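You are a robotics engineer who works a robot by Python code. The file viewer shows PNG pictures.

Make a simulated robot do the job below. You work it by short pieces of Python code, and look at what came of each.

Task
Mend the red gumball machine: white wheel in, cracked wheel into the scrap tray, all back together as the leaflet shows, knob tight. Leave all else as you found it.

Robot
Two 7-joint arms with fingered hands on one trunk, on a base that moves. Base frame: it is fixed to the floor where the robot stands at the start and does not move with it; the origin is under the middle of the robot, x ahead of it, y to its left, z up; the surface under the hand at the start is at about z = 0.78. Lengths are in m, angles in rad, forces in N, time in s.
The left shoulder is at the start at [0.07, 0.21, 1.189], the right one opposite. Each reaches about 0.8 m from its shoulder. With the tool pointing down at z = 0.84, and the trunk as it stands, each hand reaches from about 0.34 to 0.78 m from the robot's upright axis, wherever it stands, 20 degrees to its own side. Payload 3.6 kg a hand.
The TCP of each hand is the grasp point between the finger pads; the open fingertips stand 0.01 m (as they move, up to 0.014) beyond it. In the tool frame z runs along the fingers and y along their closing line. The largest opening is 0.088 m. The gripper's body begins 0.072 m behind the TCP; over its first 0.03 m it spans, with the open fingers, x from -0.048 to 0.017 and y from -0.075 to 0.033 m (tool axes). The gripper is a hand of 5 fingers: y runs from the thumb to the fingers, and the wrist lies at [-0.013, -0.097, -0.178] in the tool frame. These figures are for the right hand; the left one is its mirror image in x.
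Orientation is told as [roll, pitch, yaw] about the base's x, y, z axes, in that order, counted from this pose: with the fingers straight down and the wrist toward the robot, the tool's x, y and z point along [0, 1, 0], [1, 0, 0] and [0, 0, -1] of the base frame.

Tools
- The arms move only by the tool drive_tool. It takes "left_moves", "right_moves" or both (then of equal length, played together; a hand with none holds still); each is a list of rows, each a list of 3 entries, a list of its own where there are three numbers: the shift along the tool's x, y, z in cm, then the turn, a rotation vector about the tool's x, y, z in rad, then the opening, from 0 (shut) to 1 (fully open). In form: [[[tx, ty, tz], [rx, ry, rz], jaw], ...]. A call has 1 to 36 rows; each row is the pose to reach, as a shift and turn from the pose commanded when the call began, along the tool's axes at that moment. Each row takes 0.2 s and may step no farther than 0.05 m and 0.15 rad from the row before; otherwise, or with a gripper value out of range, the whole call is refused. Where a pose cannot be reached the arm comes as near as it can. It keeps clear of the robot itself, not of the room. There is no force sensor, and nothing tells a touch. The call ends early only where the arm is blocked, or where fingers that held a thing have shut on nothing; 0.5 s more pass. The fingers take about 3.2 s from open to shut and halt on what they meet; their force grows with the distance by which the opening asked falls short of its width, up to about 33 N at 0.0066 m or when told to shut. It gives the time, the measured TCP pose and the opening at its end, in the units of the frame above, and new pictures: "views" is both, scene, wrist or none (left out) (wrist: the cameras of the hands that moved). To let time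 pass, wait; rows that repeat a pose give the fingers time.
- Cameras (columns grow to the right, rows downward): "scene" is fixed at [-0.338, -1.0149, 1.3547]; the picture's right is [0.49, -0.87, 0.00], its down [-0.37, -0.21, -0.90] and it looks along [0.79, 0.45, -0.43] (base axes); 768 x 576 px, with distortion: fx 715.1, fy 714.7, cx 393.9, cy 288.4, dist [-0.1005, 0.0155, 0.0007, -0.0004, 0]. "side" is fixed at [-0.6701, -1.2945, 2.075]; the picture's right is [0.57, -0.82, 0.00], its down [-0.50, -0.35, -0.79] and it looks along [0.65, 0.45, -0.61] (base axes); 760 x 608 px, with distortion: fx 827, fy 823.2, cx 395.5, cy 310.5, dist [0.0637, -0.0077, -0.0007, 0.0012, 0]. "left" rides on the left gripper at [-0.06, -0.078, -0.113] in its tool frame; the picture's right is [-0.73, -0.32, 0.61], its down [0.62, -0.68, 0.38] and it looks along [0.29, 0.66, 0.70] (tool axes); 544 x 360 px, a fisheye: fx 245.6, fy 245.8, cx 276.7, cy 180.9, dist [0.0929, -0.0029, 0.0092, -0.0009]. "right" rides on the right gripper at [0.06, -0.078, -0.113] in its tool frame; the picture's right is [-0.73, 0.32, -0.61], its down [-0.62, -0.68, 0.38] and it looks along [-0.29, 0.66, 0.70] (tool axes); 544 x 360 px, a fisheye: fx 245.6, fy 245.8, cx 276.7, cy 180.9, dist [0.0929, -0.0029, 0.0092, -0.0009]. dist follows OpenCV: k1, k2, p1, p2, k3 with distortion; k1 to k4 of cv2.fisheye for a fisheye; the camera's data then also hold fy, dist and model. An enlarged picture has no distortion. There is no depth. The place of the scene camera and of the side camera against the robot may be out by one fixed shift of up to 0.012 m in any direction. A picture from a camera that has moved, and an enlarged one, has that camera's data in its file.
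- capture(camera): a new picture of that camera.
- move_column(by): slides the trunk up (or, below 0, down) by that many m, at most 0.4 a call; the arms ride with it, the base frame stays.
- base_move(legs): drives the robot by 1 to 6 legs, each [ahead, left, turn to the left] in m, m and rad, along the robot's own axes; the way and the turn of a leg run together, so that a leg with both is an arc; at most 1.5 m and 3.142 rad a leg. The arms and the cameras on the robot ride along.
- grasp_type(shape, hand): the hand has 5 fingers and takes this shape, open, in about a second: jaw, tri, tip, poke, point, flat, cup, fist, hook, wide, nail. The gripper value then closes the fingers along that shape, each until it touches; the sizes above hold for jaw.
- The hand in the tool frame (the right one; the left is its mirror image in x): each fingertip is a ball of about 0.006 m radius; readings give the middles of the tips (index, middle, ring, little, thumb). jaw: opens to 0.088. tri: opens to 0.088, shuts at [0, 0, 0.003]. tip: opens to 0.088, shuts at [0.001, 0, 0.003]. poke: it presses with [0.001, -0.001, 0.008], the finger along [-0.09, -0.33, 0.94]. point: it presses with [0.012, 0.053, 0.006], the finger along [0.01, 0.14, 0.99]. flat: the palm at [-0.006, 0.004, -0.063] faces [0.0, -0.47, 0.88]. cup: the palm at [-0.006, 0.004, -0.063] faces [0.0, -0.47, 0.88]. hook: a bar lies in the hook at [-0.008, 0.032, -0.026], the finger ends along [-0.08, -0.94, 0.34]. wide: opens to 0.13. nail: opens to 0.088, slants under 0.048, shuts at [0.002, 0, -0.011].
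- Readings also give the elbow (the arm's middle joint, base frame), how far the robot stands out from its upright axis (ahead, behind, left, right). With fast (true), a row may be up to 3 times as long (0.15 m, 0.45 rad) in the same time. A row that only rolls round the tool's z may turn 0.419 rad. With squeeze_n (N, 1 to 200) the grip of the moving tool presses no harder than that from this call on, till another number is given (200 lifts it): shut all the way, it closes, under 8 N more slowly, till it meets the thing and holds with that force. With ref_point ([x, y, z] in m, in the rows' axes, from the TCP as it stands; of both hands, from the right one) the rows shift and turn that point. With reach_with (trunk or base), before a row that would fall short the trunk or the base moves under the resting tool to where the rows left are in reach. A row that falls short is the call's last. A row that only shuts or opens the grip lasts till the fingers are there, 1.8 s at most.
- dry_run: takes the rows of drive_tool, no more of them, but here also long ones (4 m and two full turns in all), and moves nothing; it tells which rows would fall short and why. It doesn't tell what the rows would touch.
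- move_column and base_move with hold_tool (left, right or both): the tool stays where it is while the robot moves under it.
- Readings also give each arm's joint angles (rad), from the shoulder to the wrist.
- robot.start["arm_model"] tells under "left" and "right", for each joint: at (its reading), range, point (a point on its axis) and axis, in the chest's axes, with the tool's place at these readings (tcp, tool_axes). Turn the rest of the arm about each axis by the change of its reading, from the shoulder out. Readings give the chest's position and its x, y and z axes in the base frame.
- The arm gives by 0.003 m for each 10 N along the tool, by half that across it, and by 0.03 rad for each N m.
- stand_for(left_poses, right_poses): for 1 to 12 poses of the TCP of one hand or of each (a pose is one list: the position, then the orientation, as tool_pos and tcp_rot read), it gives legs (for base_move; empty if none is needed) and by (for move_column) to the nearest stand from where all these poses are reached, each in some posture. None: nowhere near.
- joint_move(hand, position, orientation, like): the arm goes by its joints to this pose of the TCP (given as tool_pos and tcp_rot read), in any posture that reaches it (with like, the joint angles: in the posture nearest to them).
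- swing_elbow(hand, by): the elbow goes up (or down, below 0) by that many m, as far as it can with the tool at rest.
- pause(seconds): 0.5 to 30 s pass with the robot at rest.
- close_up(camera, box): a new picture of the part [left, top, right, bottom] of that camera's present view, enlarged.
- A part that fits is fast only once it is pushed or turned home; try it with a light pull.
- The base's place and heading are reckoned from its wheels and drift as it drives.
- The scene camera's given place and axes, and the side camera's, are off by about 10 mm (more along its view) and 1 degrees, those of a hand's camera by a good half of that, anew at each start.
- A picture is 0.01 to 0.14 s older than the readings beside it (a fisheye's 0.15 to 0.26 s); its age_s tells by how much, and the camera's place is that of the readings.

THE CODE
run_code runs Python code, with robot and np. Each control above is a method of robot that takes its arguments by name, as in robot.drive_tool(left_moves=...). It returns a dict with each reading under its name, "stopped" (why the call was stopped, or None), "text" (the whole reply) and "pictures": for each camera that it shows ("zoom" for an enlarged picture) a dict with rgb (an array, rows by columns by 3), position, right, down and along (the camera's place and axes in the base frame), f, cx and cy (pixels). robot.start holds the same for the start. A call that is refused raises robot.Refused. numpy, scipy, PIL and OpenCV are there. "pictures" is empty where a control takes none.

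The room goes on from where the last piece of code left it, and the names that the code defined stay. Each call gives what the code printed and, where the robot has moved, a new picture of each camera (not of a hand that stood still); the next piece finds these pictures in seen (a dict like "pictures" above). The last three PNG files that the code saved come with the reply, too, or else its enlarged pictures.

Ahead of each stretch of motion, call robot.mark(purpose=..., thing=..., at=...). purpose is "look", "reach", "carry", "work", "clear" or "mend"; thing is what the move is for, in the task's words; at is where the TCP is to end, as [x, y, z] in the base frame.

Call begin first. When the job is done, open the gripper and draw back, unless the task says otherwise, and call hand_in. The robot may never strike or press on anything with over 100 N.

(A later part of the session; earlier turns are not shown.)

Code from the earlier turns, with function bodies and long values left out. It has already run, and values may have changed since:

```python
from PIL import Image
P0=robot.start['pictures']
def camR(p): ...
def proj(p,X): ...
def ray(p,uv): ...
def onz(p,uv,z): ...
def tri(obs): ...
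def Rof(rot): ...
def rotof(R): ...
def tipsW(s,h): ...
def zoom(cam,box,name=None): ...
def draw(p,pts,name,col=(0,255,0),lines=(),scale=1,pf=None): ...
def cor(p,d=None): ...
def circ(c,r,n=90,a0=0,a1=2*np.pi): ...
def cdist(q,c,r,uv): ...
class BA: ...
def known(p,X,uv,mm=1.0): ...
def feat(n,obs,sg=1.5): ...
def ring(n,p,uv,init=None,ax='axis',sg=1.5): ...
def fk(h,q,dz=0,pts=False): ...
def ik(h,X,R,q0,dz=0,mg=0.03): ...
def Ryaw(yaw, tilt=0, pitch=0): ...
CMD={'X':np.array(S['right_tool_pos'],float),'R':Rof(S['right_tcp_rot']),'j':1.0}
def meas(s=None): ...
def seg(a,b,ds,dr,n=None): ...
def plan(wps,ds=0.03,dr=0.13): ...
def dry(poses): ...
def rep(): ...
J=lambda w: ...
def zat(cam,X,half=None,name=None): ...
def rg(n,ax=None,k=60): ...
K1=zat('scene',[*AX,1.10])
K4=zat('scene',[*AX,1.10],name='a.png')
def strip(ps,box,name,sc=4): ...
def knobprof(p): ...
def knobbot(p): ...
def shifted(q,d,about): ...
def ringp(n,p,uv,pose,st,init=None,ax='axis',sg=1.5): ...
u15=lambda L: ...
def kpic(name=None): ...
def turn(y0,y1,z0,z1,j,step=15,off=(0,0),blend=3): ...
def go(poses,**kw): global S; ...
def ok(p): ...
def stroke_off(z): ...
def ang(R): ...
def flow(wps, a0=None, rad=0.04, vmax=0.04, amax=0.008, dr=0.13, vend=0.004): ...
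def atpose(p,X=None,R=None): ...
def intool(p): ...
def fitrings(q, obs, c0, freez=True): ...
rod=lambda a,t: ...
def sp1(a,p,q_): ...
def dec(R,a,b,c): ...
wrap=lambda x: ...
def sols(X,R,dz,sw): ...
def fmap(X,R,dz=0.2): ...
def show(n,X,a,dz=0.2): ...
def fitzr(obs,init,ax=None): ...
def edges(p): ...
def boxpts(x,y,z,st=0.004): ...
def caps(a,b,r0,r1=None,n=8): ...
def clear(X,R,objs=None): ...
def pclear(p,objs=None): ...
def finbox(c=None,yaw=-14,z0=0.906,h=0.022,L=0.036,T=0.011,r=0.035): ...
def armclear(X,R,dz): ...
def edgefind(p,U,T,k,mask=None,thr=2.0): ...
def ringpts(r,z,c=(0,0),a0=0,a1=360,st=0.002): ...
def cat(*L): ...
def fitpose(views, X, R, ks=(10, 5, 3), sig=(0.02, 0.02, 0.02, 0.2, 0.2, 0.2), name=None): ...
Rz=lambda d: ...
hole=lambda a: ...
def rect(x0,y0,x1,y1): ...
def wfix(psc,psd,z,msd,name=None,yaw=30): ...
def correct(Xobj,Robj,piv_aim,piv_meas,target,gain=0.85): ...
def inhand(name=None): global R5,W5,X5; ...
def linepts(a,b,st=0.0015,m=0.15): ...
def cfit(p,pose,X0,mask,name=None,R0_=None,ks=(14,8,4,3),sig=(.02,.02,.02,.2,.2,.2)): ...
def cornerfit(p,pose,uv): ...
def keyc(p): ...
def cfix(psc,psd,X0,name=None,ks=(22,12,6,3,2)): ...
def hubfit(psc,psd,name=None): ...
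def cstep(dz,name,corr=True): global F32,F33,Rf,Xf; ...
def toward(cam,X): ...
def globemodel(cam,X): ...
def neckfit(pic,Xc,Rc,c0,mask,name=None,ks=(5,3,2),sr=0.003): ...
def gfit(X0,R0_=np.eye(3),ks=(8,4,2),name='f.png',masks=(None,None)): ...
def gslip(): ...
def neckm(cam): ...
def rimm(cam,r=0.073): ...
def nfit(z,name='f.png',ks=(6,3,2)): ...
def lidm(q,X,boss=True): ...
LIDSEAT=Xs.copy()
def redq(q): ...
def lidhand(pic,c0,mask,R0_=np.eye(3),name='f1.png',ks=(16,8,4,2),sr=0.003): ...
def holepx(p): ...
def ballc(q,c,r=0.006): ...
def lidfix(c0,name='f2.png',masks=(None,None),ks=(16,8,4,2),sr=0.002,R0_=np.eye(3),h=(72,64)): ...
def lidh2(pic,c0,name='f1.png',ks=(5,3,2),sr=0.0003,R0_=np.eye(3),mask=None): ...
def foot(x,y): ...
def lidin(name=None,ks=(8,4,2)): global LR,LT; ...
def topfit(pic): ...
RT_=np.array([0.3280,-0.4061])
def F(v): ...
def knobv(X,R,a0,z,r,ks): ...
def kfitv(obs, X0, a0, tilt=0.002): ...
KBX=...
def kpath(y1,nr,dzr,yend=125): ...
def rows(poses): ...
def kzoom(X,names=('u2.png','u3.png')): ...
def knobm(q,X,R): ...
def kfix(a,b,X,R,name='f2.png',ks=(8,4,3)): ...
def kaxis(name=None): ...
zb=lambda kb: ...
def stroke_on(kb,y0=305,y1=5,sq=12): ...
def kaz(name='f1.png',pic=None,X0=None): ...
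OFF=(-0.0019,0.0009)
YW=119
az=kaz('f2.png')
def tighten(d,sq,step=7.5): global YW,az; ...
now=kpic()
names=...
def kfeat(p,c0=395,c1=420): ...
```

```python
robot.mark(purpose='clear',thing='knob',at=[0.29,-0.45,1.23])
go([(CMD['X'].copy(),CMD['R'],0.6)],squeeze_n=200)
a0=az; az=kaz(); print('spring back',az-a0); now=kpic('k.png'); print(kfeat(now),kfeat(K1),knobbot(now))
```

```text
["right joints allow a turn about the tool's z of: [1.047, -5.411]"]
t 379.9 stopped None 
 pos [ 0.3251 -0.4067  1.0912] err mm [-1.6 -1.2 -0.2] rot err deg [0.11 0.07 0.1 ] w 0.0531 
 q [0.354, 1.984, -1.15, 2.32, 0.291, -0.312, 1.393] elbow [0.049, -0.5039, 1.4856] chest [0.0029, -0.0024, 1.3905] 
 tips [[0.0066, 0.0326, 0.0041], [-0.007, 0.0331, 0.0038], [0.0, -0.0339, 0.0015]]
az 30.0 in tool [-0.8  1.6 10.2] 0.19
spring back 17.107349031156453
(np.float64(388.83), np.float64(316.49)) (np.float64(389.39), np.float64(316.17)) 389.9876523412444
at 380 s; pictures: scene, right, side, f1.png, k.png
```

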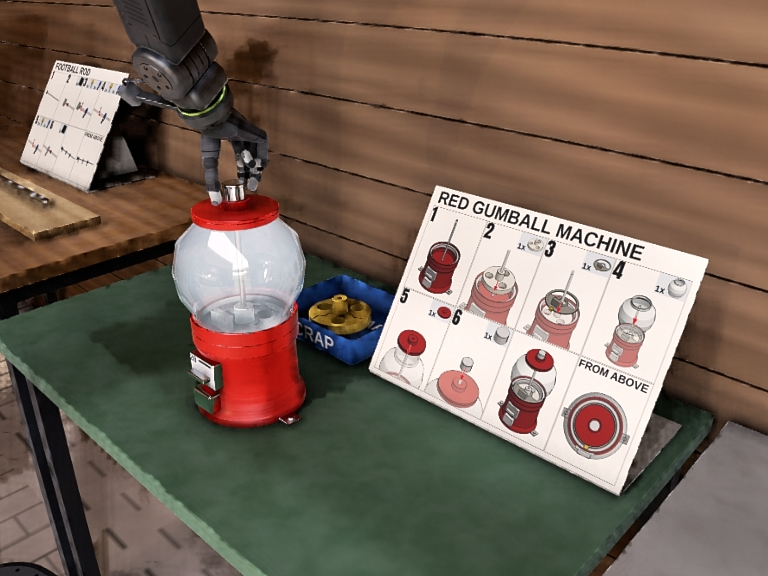

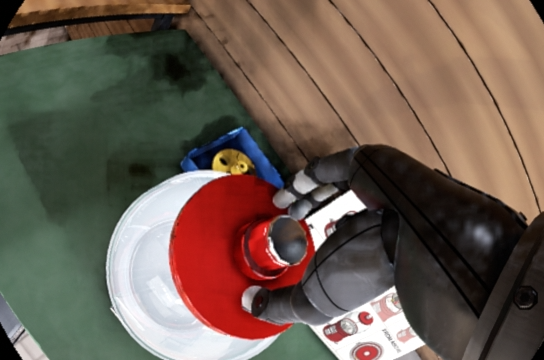

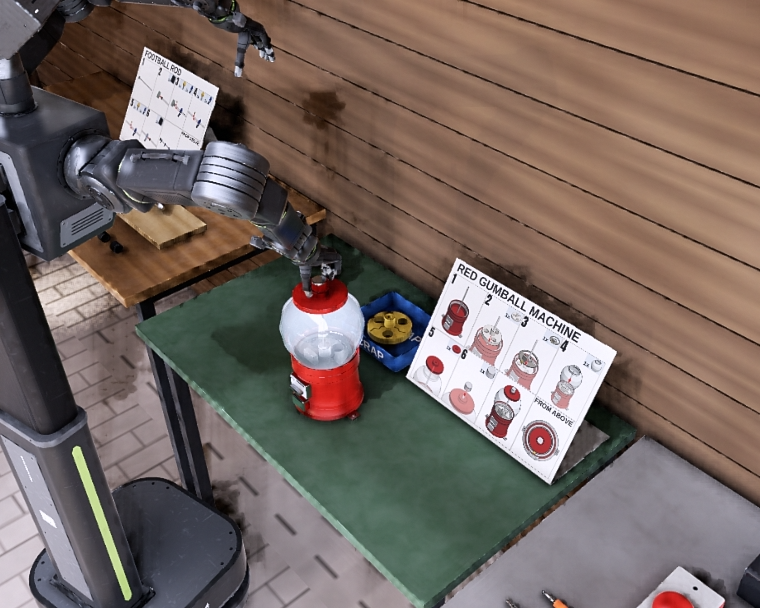

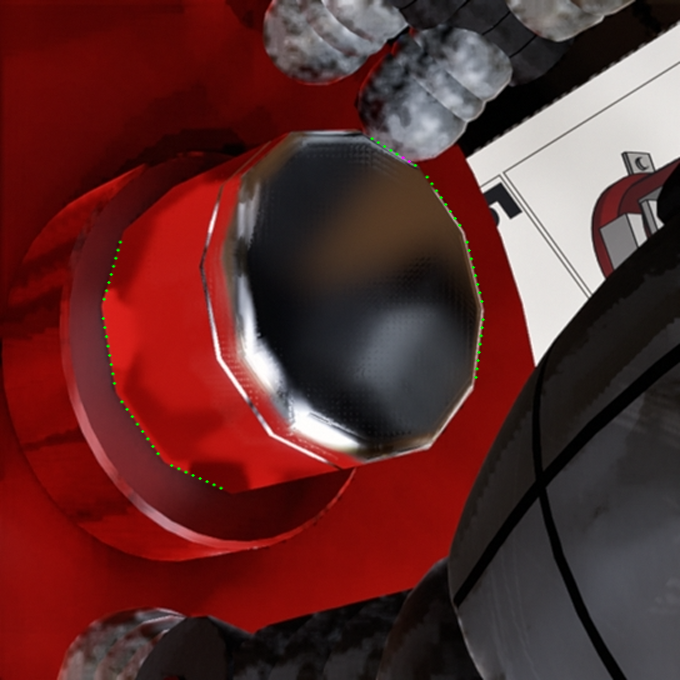

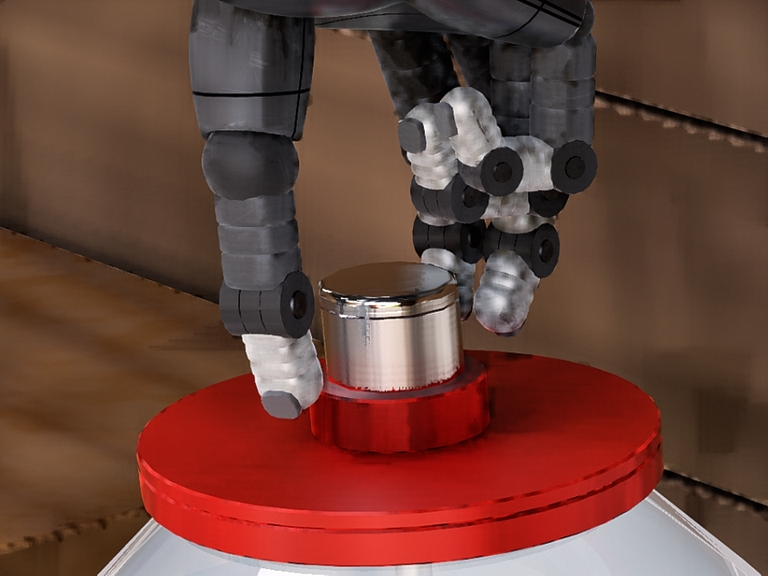

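```python
def groove(p,c0=358,c1=428):
    g=np.asarray(p['rgb']).astype(float).mean(2); ys=[]
    for c in range(c0,c1):
        G=g[:,c-1:c+2].mean(1); y0=int(round(np.interp(c,[358,395,428],[318,317.5,314.5]))); i=y0-3+np.argmin(G[y0-3:y0+4])
        w=np.maximum(min(G[i-2],G[i+2])-G[i-1:i+2],0); ys.append((w*np.arange(i-1,i+2)).sum()/w.sum() if w.sum()>5 else np.nan)
    return np.array(ys)
def topedge(p,c0=355,c1=418):
    g=np.asarray(p['rgb']).astype(float); return
for nm,pp in(('K1',K1),('K4',K4),('now',now),('now2',kpic())):
    y=groove(pp); print(nm,round(np.nanmean(y),2),round(np.nanmean(y-groove(K1)),2),np.isnan(y).sum(),np.round(y[::6],1))
strip([K1,now],[300,240,500,420],'k.png',4)
```

```text
K1 316.44 0.0 0 [317.8 317.8 317.8 317.4 317.4 317.4 317.3 316.9 316.  315.  314.1 313.1]
K4 316.45 0.01 0 [317.8 318.  317.7 317.4 317.4 317.4 317.3 316.9 316.  315.  314.1 313.1]
now 316.68 0.23 0 [317.7 317.4 318.  318.2 318.  317.4 317.2 316.9 316.4 315.8 314.8 313.1]
now2 316.68 0.24 0 [317.7 317.4 318.  318.2 318.  317.4 317.2 316.9 316.4 315.8 314.8 313.1]
at 380 s; pictures: k.png
```

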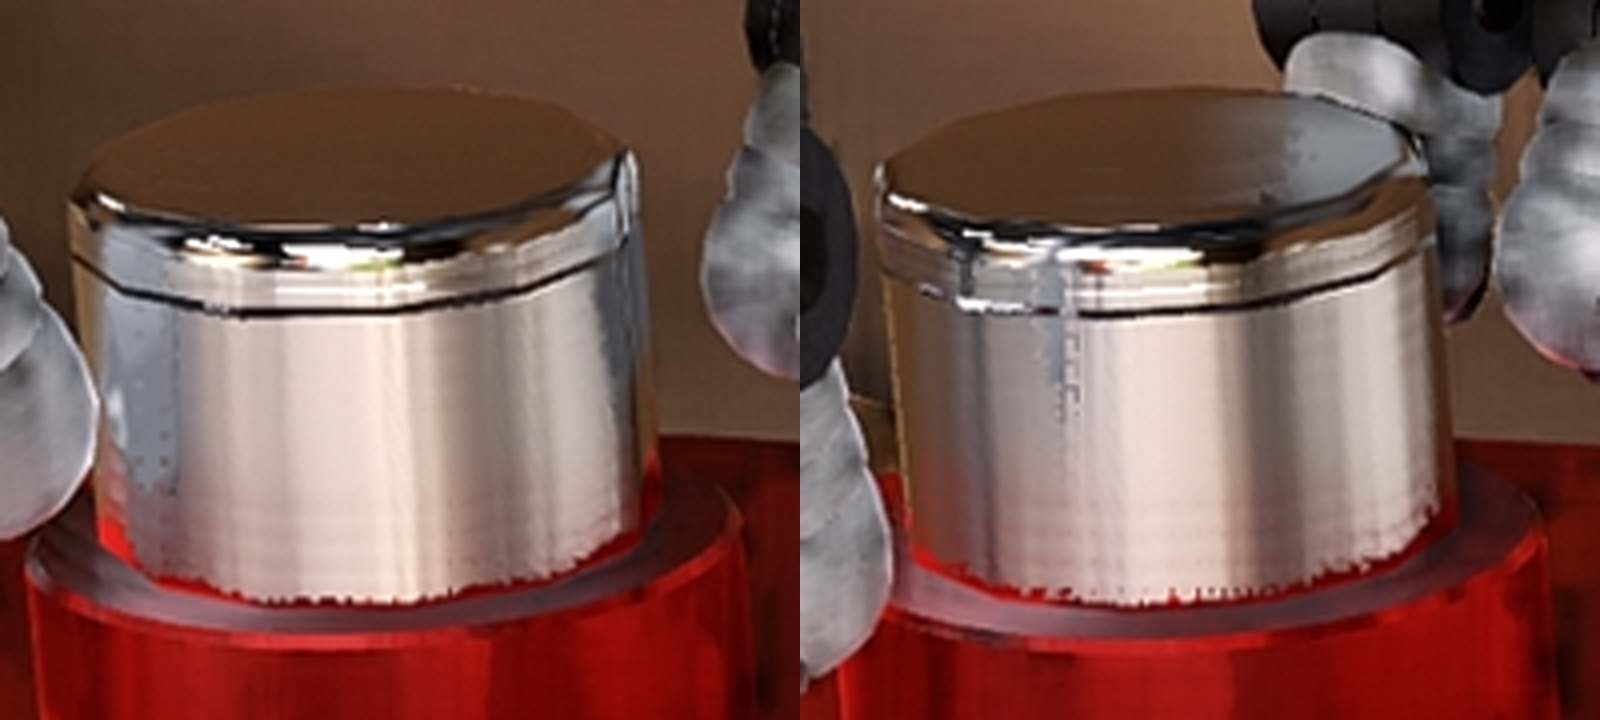

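```python
robot.mark(purpose='clear',thing='knob',at=[0.27,-0.48,1.22])
p=flow([dict(X=CMD['X']+[0,0,0.06],j=0.8,r=0.03),dict(X=[0.27,-0.48,1.22],a=(0,0,0),j=1)],a0=(5,0,0),vmax=0.03)
assert ok(p); go(p)
fa=robot.capture(camera='scene')['pictures']['scene']; fb=robot.capture(camera='side')['pictures']['side']
strip([P0['scene'],fa],[0,0,768,576],'z1.png',1); strip([P0['side'],fb],[0,0,760,608],'z2.png',1)
za=zoom('scene',[110,170,450,440]); zb_=zoom('side',[262,265,462,425])
h=min(np.asarray(za['rgb']).shape[0],np.asarray(zb_['rgb']).shape[0])
Image.fromarray(np.concatenate([np.asarray(za['rgb'])[:h],np.asarray(zb_['rgb'])[:h]],1).astype('uint8')).save('z3.png')
print(round(np.nanmean(groove(kpic())-groove(K1)),2)); lidfix(np.array([*RT_,1.0695]),sr=0.05,ks=(4,2),h=(64,64),name=None); print(LIDSEAT)
```

```text
["right joints allow a turn about the tool's z of: [0.698, -4.887]"]
t 382.2 stopped None 
 pos [ 0.2712 -0.4799  1.2205] err mm [1.2 0.1 0.5] rot err deg [ 0.11 -0.23  0.17] w 0.085 
 q [0.325, 2.555, -1.189, 2.297, 0.496, 0.216, 1.4] elbow [0.0032, -0.4053, 1.6202] chest [0.0025, -0.0022, 1.3905] 
 tips [[0.0064, 0.0486, 0.0021], [-0.0076, 0.0489, 0.0029], [0.0003, -0.0503, 0.0017]]
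0.37
lid fixed [ 0.3283 -0.4057  1.0694] [-0.0073 -0.0052  1.    ] 0.28
[ 0.3281 -0.406   1.0698]
at 382 s; pictures: scene, right, side, z1.png, z2.png, z3.png
```

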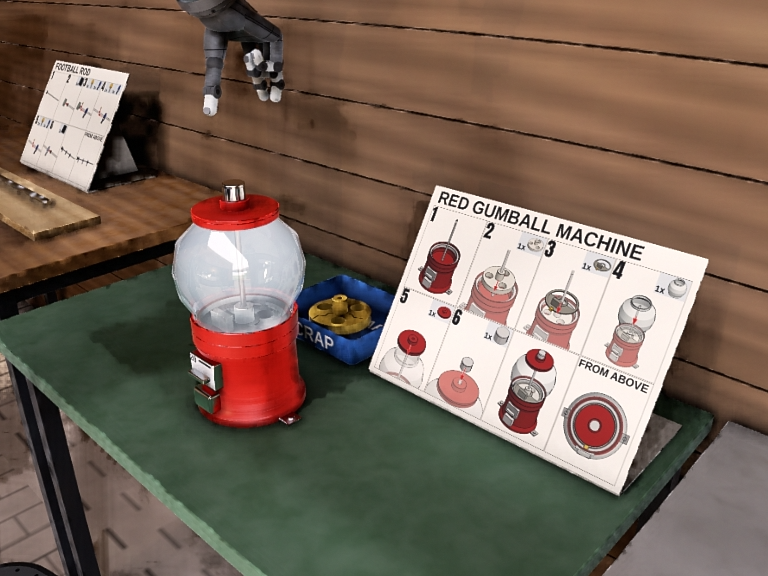

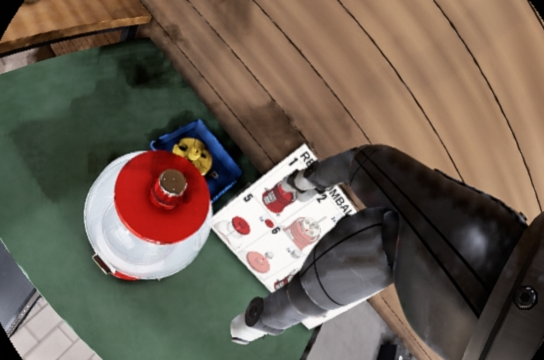

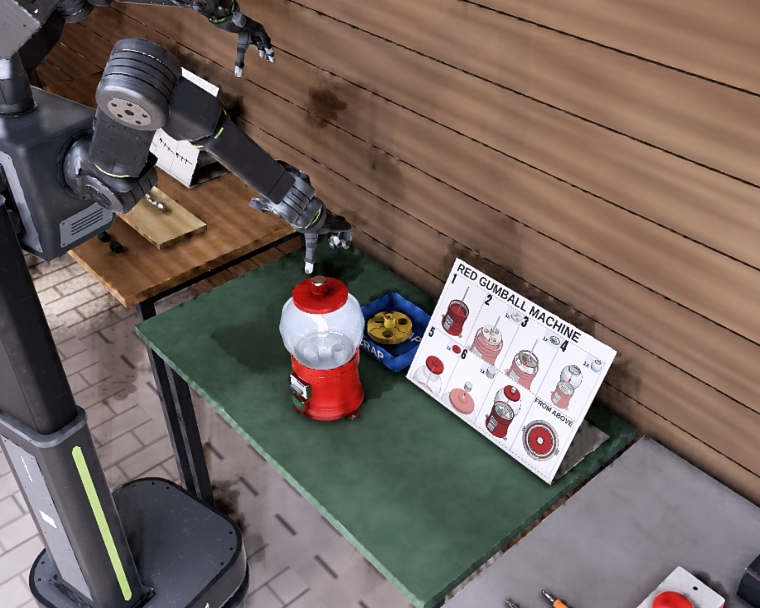

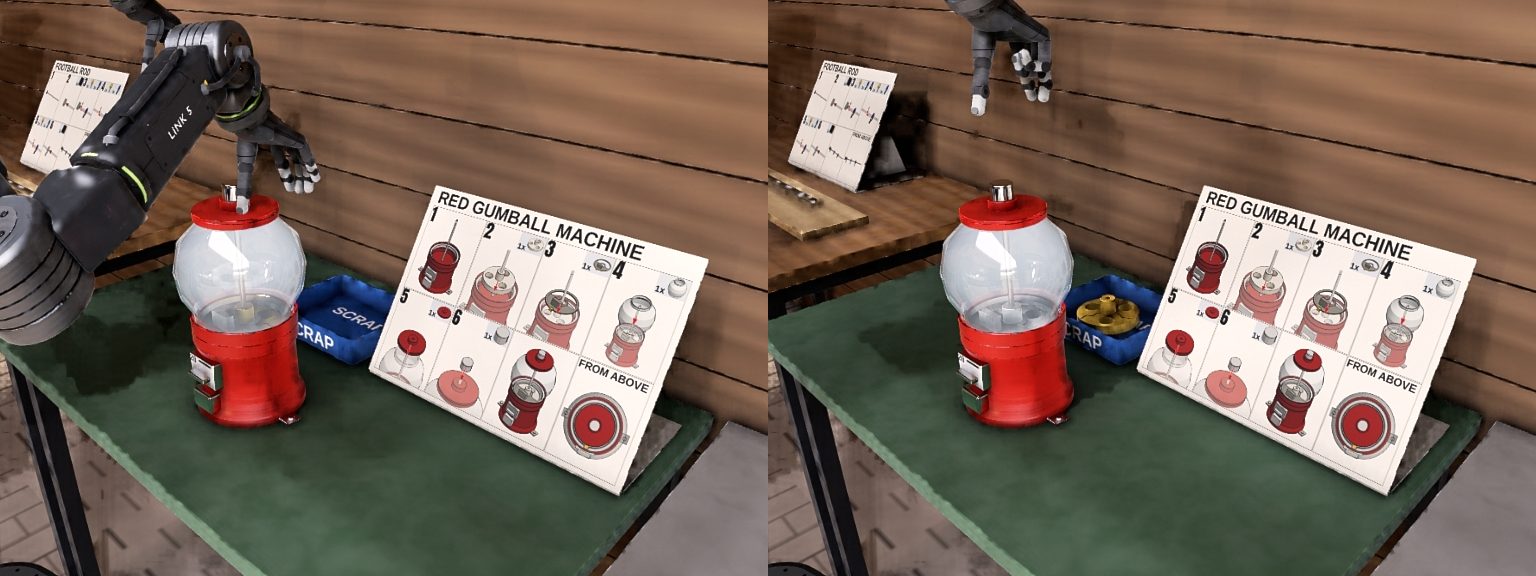

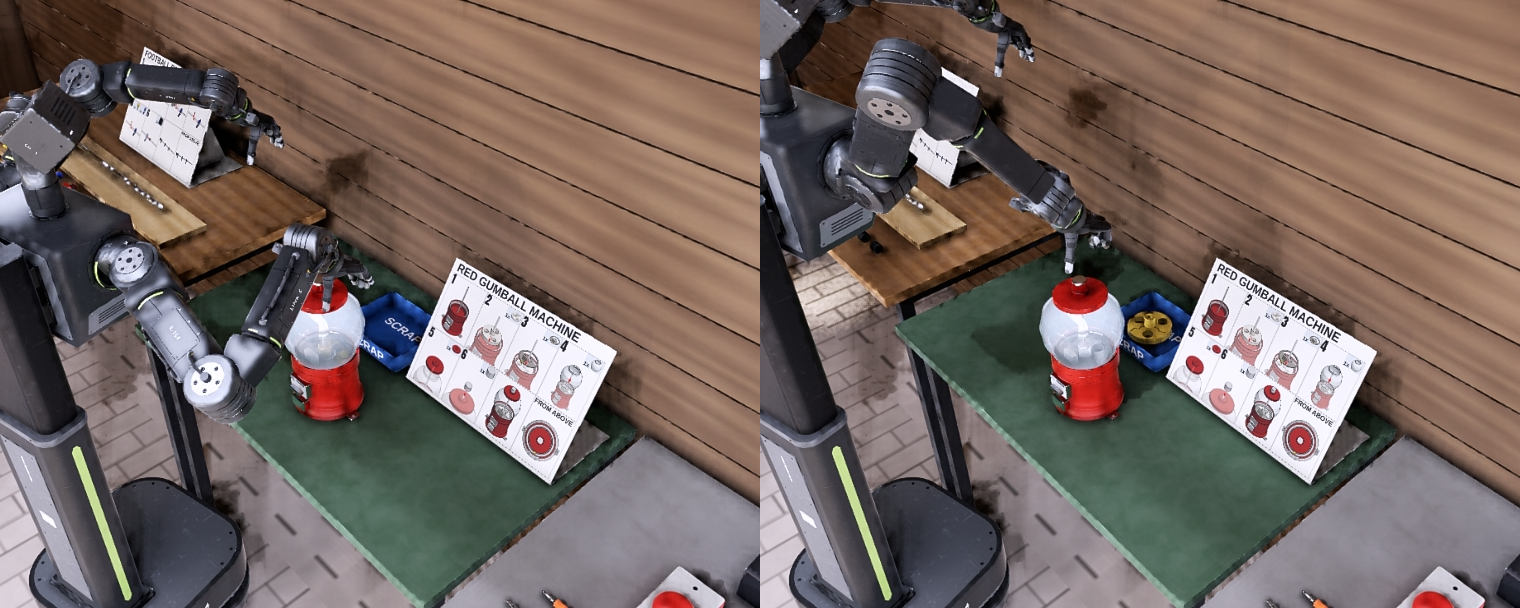

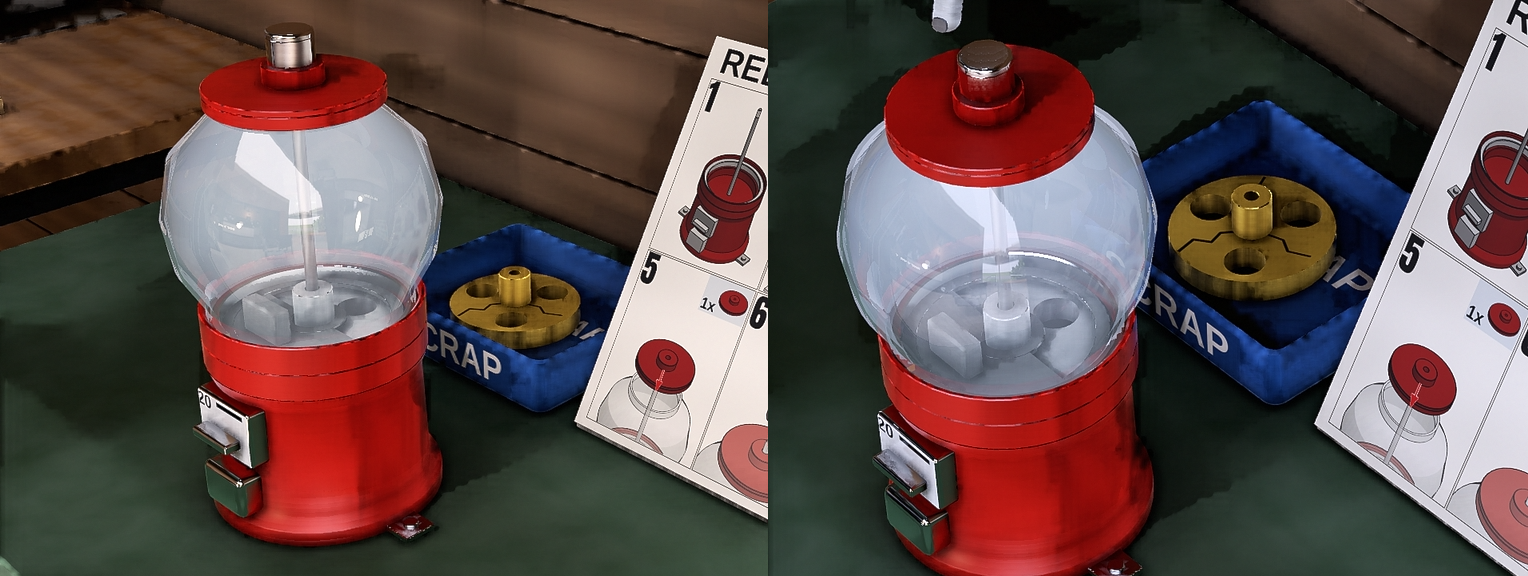

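Request:
hand_in()

```text
Handed in.
```

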